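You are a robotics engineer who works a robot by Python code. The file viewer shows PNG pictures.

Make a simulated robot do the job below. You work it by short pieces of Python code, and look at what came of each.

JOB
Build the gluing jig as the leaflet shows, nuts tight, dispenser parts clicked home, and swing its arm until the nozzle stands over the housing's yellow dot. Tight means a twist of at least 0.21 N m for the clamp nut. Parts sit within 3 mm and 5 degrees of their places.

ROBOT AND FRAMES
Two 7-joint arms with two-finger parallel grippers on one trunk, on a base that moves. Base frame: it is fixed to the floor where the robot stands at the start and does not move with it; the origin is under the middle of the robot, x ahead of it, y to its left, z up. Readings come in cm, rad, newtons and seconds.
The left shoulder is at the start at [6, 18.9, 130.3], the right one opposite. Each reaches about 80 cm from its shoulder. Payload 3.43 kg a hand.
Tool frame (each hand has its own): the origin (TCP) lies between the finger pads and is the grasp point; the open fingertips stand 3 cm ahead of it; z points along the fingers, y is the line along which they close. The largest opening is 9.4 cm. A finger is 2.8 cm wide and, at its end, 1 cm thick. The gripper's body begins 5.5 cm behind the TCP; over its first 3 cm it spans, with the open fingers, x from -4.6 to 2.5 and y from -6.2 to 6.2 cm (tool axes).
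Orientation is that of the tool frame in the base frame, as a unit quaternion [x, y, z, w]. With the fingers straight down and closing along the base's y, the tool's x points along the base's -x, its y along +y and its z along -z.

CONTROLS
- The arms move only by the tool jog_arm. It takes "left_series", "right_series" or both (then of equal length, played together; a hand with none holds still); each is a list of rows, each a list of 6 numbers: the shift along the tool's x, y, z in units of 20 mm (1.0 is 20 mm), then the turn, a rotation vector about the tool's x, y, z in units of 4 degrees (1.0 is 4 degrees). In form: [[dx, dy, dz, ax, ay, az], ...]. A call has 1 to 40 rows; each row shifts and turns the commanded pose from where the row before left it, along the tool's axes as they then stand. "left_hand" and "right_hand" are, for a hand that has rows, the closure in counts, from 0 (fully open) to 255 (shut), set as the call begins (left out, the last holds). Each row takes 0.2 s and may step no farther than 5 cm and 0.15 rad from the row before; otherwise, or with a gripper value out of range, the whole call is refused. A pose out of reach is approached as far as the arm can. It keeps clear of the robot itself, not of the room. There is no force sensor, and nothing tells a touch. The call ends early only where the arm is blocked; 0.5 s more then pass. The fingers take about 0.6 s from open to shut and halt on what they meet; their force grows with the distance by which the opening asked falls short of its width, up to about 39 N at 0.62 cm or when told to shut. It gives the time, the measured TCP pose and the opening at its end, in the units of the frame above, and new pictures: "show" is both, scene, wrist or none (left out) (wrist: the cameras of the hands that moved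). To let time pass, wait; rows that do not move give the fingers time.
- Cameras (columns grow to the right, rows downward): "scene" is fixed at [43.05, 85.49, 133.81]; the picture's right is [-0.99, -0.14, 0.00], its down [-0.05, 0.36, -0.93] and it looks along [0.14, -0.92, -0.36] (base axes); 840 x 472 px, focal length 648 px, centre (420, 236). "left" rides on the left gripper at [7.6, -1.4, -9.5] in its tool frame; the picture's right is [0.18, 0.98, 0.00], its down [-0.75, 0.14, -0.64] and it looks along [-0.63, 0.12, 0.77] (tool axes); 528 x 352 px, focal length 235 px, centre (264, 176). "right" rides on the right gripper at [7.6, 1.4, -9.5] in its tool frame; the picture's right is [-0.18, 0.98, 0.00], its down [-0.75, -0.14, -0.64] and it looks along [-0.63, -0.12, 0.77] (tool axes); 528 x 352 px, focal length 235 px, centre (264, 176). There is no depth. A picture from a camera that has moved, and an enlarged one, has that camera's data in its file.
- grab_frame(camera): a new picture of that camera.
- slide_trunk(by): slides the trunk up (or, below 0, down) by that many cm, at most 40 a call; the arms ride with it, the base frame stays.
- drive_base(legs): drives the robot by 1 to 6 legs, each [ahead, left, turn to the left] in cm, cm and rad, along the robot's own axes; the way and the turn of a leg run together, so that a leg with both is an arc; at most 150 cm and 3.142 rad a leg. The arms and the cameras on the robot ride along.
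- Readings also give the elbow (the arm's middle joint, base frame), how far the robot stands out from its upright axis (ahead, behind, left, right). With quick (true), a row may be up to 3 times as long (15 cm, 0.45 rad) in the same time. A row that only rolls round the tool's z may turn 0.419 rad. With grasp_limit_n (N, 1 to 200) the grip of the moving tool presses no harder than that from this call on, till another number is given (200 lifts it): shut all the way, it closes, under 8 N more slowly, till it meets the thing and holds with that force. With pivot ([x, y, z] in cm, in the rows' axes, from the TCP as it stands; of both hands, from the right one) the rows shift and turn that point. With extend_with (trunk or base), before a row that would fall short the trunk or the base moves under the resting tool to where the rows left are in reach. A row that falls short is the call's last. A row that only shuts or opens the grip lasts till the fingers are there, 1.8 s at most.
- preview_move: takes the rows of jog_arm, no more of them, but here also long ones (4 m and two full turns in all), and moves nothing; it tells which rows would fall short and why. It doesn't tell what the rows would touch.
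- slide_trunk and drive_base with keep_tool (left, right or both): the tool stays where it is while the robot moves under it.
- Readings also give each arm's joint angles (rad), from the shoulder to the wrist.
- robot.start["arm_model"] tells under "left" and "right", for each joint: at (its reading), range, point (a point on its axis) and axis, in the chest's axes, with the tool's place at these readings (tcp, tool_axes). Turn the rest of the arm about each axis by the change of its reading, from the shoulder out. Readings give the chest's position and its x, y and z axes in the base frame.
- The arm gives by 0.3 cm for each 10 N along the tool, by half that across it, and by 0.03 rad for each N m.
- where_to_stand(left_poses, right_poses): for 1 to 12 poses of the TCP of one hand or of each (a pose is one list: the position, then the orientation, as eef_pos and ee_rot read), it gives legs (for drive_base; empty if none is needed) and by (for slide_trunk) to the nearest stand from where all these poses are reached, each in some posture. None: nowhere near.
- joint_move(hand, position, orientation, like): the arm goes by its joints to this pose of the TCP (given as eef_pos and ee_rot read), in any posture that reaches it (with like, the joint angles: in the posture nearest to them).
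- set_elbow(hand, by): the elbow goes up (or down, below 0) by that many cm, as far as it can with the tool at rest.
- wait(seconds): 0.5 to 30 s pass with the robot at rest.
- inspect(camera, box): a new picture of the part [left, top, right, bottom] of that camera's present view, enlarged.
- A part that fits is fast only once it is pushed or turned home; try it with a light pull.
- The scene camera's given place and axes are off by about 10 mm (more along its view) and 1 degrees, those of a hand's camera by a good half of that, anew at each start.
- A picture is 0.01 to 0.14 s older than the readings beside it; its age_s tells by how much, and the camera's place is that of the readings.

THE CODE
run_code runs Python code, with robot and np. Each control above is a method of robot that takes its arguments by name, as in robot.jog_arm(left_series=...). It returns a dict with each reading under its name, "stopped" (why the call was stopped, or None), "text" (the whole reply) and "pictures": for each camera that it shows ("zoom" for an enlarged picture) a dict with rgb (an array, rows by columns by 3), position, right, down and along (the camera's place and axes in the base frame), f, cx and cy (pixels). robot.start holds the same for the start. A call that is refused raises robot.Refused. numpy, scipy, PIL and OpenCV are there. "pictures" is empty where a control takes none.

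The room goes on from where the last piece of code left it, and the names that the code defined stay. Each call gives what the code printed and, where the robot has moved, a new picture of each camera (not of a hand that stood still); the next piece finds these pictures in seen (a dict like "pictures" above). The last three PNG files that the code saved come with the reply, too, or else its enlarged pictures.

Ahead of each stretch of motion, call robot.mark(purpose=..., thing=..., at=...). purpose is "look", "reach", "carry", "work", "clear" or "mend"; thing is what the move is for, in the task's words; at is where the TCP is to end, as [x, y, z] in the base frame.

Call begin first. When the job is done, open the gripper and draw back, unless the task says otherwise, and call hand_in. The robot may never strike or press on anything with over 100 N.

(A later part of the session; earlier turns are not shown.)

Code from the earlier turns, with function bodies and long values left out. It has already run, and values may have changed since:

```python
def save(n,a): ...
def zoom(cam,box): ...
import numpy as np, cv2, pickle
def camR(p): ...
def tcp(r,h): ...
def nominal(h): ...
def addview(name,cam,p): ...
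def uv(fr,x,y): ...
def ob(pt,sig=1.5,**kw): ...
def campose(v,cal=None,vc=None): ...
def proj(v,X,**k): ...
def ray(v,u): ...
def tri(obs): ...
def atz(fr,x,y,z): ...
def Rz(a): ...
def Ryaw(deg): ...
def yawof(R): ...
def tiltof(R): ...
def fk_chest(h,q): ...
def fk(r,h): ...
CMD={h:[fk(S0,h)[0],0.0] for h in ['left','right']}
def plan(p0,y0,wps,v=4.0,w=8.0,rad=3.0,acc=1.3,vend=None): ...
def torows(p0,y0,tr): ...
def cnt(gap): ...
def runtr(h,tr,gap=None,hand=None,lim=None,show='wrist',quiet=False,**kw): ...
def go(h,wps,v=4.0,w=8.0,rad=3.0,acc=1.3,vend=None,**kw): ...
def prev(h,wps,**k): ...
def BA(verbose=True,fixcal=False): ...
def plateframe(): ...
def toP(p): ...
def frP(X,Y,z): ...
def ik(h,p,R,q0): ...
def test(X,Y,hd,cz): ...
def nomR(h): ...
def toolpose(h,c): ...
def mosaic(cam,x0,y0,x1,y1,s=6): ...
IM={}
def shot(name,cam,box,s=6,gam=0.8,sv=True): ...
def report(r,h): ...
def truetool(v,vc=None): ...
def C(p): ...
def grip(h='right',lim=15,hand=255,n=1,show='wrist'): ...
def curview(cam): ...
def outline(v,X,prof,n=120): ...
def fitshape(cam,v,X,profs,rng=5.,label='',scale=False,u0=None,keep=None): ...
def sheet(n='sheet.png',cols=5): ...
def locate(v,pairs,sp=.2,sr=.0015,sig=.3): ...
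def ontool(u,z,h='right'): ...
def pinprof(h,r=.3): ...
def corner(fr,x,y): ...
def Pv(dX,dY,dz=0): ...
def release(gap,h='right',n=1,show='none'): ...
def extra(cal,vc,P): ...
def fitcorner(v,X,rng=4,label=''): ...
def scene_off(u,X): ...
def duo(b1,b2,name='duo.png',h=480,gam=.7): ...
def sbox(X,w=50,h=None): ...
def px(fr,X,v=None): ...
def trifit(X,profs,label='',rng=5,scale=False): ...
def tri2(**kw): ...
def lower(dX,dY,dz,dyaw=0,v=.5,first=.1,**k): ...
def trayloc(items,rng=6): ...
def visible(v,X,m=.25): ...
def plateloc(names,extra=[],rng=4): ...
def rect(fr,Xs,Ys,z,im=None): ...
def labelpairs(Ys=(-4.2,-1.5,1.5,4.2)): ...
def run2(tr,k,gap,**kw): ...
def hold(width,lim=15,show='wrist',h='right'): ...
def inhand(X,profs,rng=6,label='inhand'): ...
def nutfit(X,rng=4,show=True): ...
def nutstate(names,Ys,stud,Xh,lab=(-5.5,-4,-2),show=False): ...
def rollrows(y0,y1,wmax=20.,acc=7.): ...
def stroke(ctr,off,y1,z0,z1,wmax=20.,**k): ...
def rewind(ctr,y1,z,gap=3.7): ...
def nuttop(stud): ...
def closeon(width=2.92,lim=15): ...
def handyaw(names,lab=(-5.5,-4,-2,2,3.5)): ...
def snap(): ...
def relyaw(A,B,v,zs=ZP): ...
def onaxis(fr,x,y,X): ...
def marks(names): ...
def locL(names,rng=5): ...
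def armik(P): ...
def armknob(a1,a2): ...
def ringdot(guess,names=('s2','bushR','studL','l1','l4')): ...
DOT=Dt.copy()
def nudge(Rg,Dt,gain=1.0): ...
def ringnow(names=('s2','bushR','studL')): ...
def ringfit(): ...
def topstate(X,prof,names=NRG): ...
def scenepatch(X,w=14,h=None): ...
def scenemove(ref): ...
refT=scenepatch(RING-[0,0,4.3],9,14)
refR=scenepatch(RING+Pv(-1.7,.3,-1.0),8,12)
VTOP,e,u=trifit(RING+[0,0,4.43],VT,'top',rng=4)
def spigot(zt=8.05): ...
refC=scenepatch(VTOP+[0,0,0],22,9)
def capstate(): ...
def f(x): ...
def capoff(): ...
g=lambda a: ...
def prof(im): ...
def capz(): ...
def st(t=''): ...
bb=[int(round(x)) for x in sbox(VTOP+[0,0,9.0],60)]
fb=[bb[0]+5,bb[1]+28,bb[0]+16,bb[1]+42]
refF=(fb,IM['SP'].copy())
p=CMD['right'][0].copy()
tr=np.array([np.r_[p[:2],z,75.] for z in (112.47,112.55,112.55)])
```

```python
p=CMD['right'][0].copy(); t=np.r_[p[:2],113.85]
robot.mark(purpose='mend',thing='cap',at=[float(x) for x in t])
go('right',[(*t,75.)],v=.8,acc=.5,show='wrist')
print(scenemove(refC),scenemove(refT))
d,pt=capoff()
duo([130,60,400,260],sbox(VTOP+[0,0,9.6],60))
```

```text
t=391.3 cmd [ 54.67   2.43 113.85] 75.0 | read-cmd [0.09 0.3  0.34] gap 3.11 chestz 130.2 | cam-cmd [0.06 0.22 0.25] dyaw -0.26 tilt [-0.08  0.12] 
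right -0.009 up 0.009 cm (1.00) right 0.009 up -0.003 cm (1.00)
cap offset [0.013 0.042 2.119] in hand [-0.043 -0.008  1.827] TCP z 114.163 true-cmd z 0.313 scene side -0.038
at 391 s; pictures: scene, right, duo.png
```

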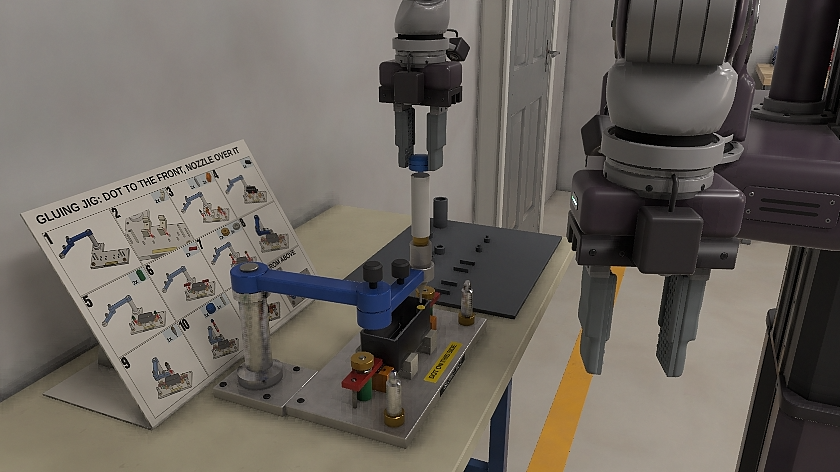

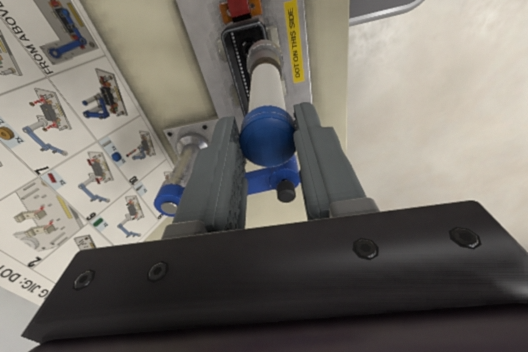

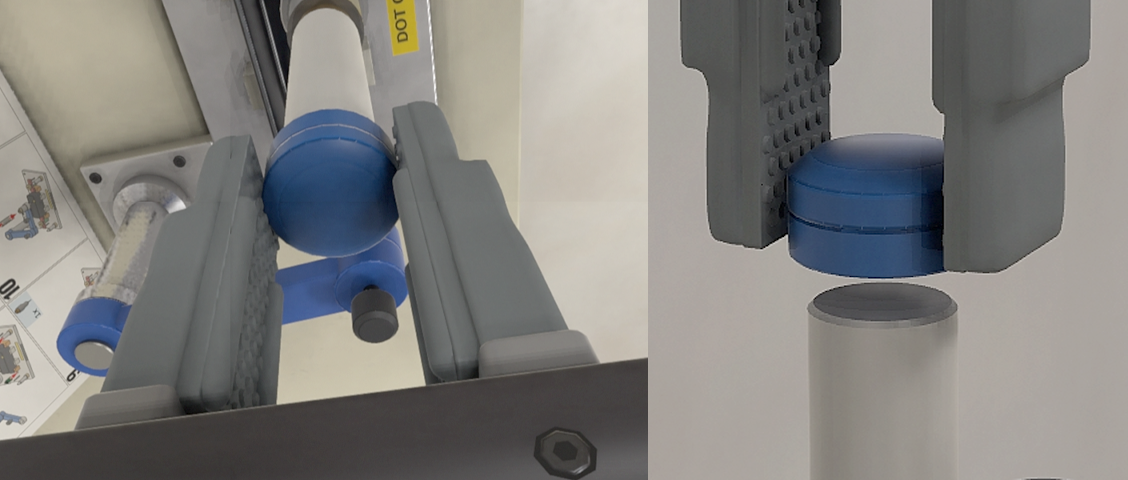

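```python
p=CMD['right'][0].copy()
robot.mark(purpose='mend',thing='cap',at=[float(p[0]),float(p[1]),112.15])
zs=[113.6,113.2,112.8,112.45,112.15,111.85,111.55,111.35,111.35]
runtr('right',np.array([np.r_[p[:2],z,75.] for z in zs]),show='none'); st('pressed'); print('finger',scenemove(refF))
duo([130,60,400,260],sbox(VTOP+[0,0,9.0],60))
```

```text
t=393.2 cmd [ 54.67   2.43 111.35] 75.0 | read-cmd [0.09 0.35 1.12] gap 3.11 chestz 130.3 
pressed cmd z 111.350 meas [54.76, 2.78, 112.47] cap up (np.float32(-0.017), 0.99) | cart right -0.009 up 0.003 cm (1.00) | needle right 0.009 up -0.003 cm (1.00)
finger right 0.009 up -0.009 cm (1.00)
at 393 s; pictures: scene, right, duo.png
```

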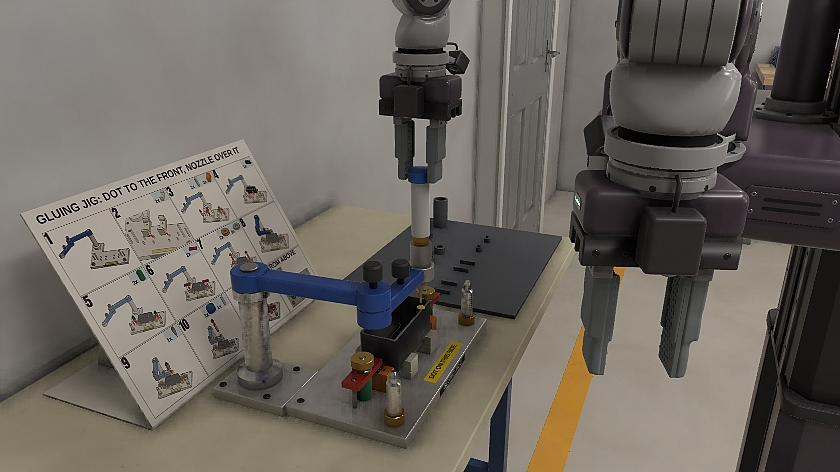

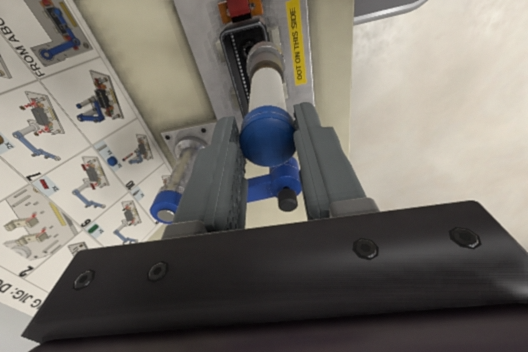

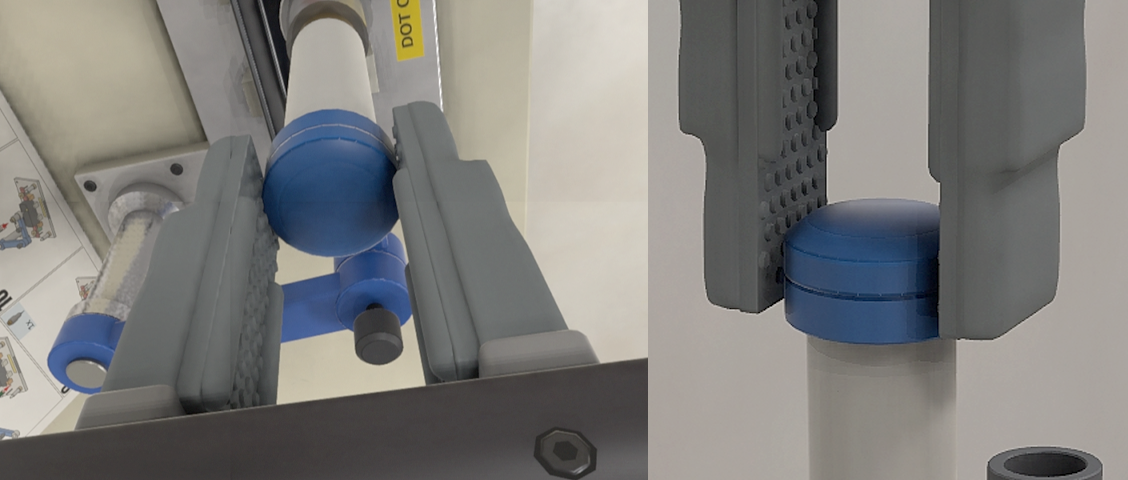

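```python
p=CMD['right'][0].copy()
robot.mark(purpose='work',thing='cap',at=[float(p[0]),float(p[1]),112.27])
zs=[111.65,111.95,112.15,112.24,112.27,112.27]
runtr('right',np.array([np.r_[p[:2],z,75.] for z in zs]),show='none'); st('light pull'); print('finger',scenemove(refF))
duo([130,60,400,260],sbox(VTOP+[0,0,9.0],60))
```

```text
t=394.5 cmd [ 54.67   2.43 112.27] 75.0 | read-cmd [0.11 0.33 0.21] gap 3.11 chestz 130.23 
light pull cmd z 112.270 meas [54.78, 2.76, 112.48] cap up (np.float32(0.003), 0.99) | cart right -0.015 up 0.009 cm (1.00) | needle right 0.009 up -0.003 cm (1.00)
finger right -0.009 up -0.003 cm (1.00)
at 395 s; pictures: scene, duo.png
```

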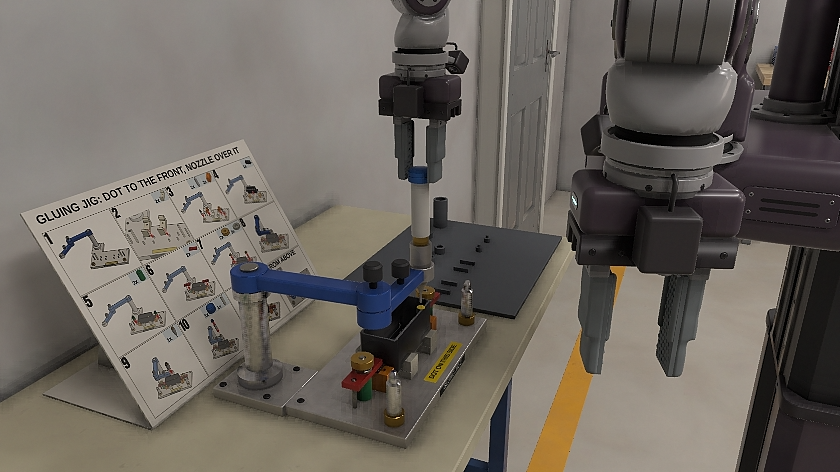

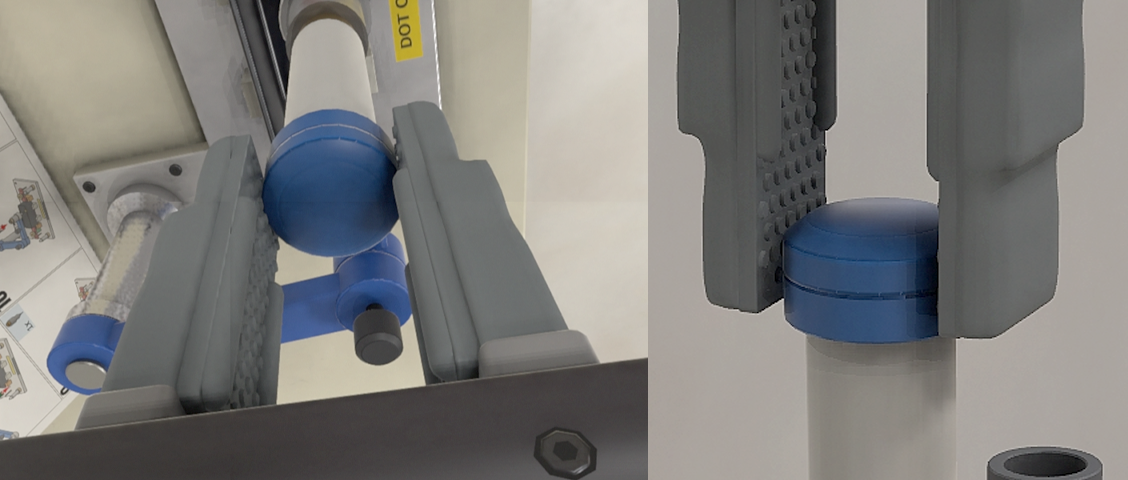

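```python
p=CMD['right'][0].copy()
robot.mark(purpose='clear',thing='cap',at=[float(p[0]),float(p[1]),112.12])
runtr('right',np.array([np.r_[p[:2],112.12,75.]]),show='none')
release(5.6); st('released')
duo([130,60,400,260],sbox(VTOP+[0,0,9.0],60))
```

```text
t=394.9 cmd [ 54.67   2.43 112.12] 75.0 | read-cmd [0.11 0.33 0.36] gap 3.11 chestz 130.25 
released cmd z 112.120 meas [54.76, 2.74, 112.42] cap up (np.float32(0.008), 0.8) | cart right -0.009 up 0.009 cm (1.00) | needle right 0.009 up -0.003 cm (1.00)
at 396 s; pictures: scene, right, duo.png
```

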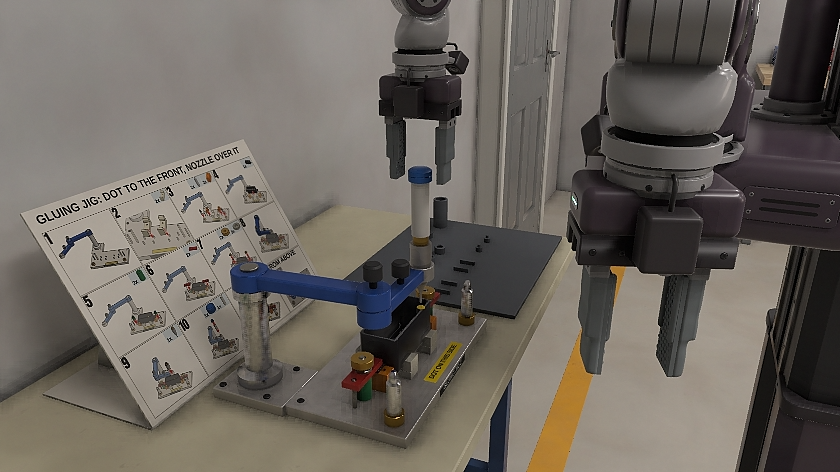

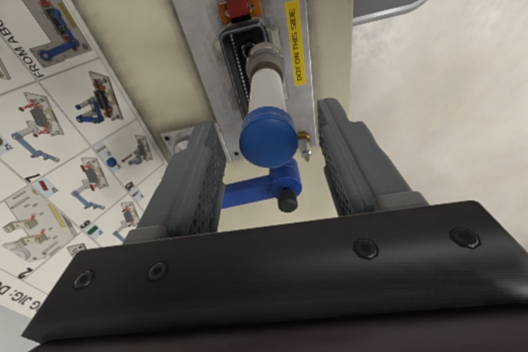

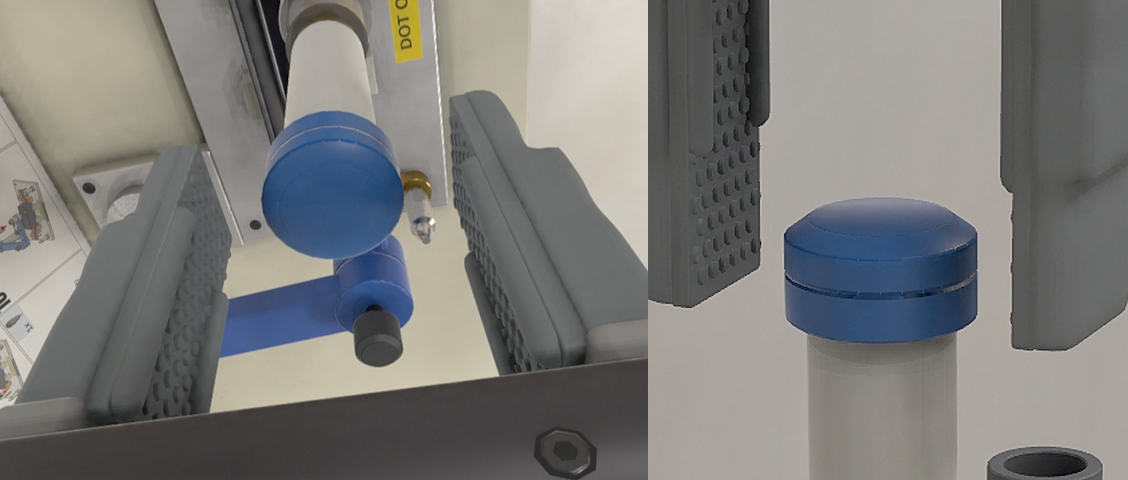

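```python
p=CMD['right'][0].copy()
WP=[(p[0],p[1],117.2,75.,2.0),(45.,-19.,118.,75.)]
print(prev('right',WP))
```

```text
10 rows: every row is in reach
None
at 396 s; pictures: scene
```

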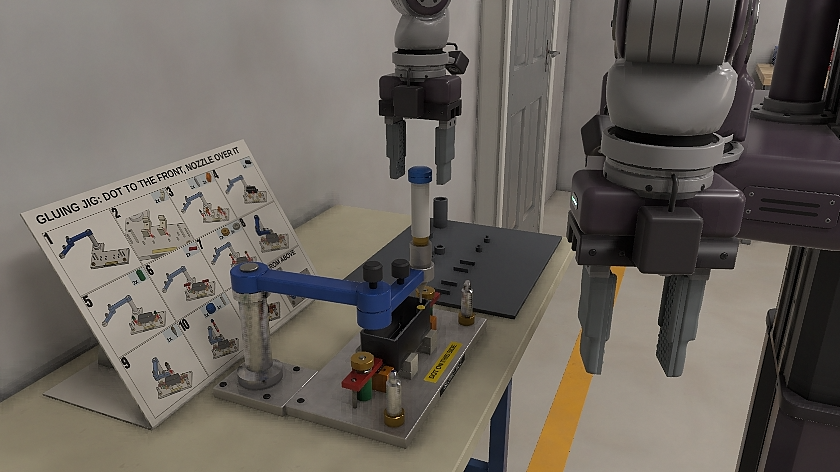

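```python
robot.mark(purpose='clear',thing='cap',at=[45.,-19.,118.])
go('right',WP,gap=7.0,show='both')
st('clear'); print('ring',scenemove(refR))
shot('F1','scene',[290,150,510,450],3,gam=.7)
duo(None,sbox(DOT+[0,0,1.5],50),name='dot.png')
```

```text
t=398.1 cmd [ 45. -19. 118.] 75.0 | read-cmd [0.07 0.42 0.32] gap 6.93 chestz 130.56 | cam-cmd [0.01 0.34 0.4 ] dyaw -0.18 tilt [0.01 0.23] 
clear cmd z 118.000 meas [45.07, -18.58, 118.32] cap up (np.float32(0.007), 0.47) | cart right -0.009 up 0.009 cm (1.00) | needle right 0.009 up -0.003 cm (1.00)
ring right 0.009 up -0.041 cm (0.97)
at 398 s; pictures: scene, right, F1.png, dot.png
```

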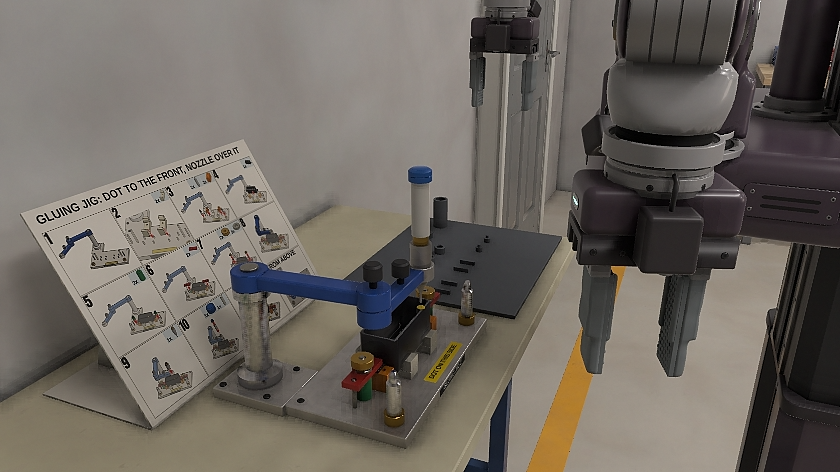

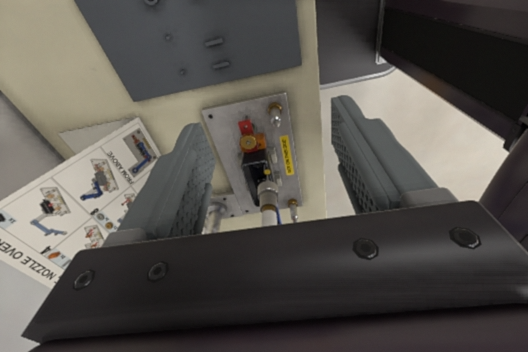

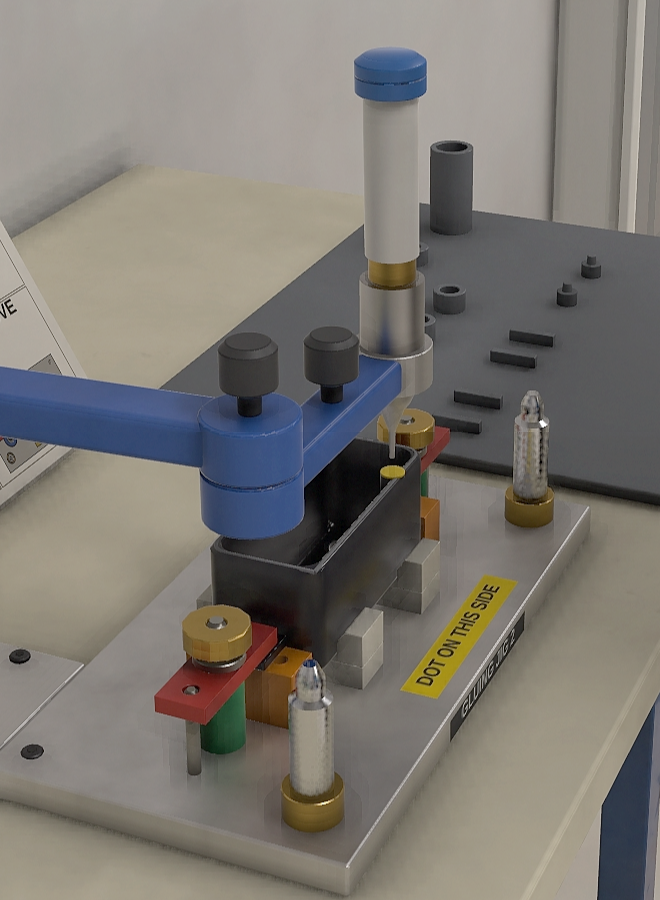

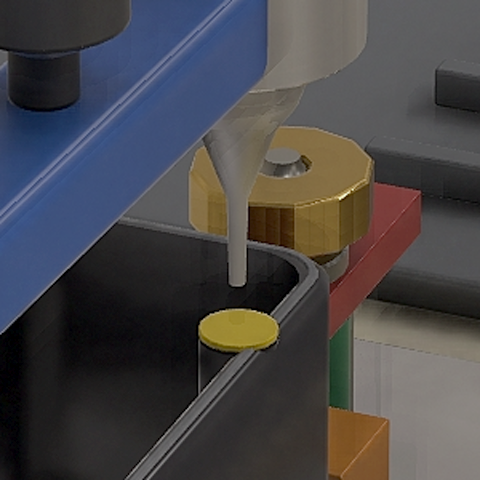

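```python
duo([195,85,320,235],sbox(VTOP+[0,0,9.0],60))
shot('L1','scene',[15,135,325,430],4,gam=.7)
r=robot.grab_frame(camera='left'); save('left.png',r['pictures']['left']['rgb'])
print(r['text'])
```

```text
taken
at 398 s; pictures: duo.png, L1.png, left.png
```

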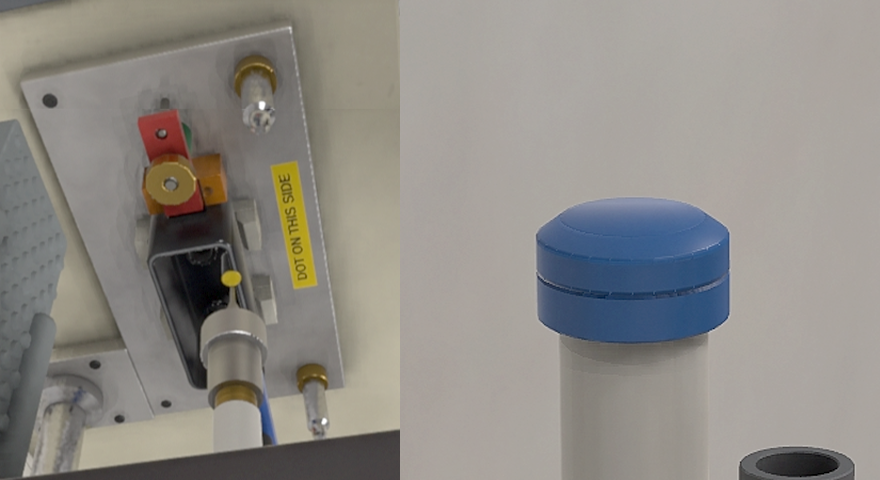

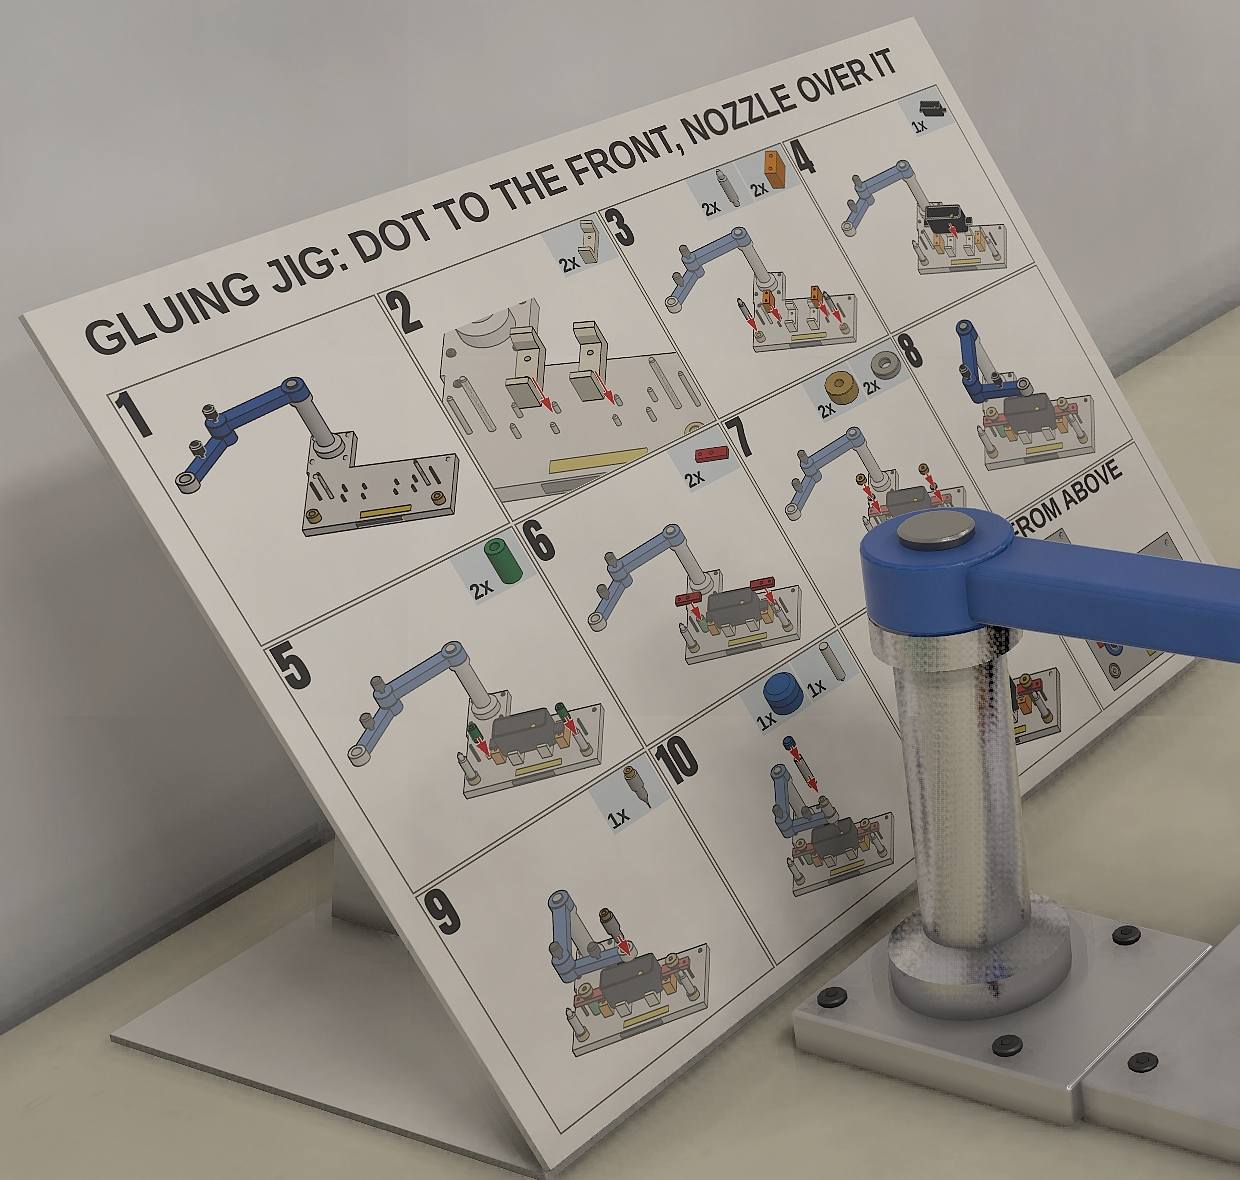

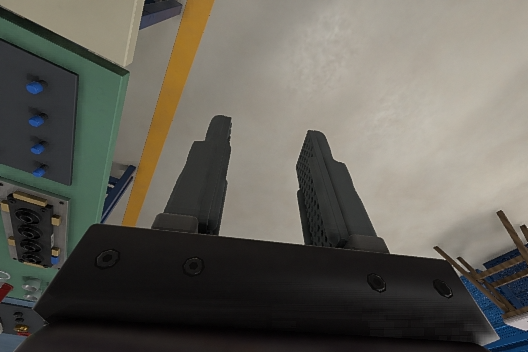

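Request:
hand_in()

```text
Handed in.
```

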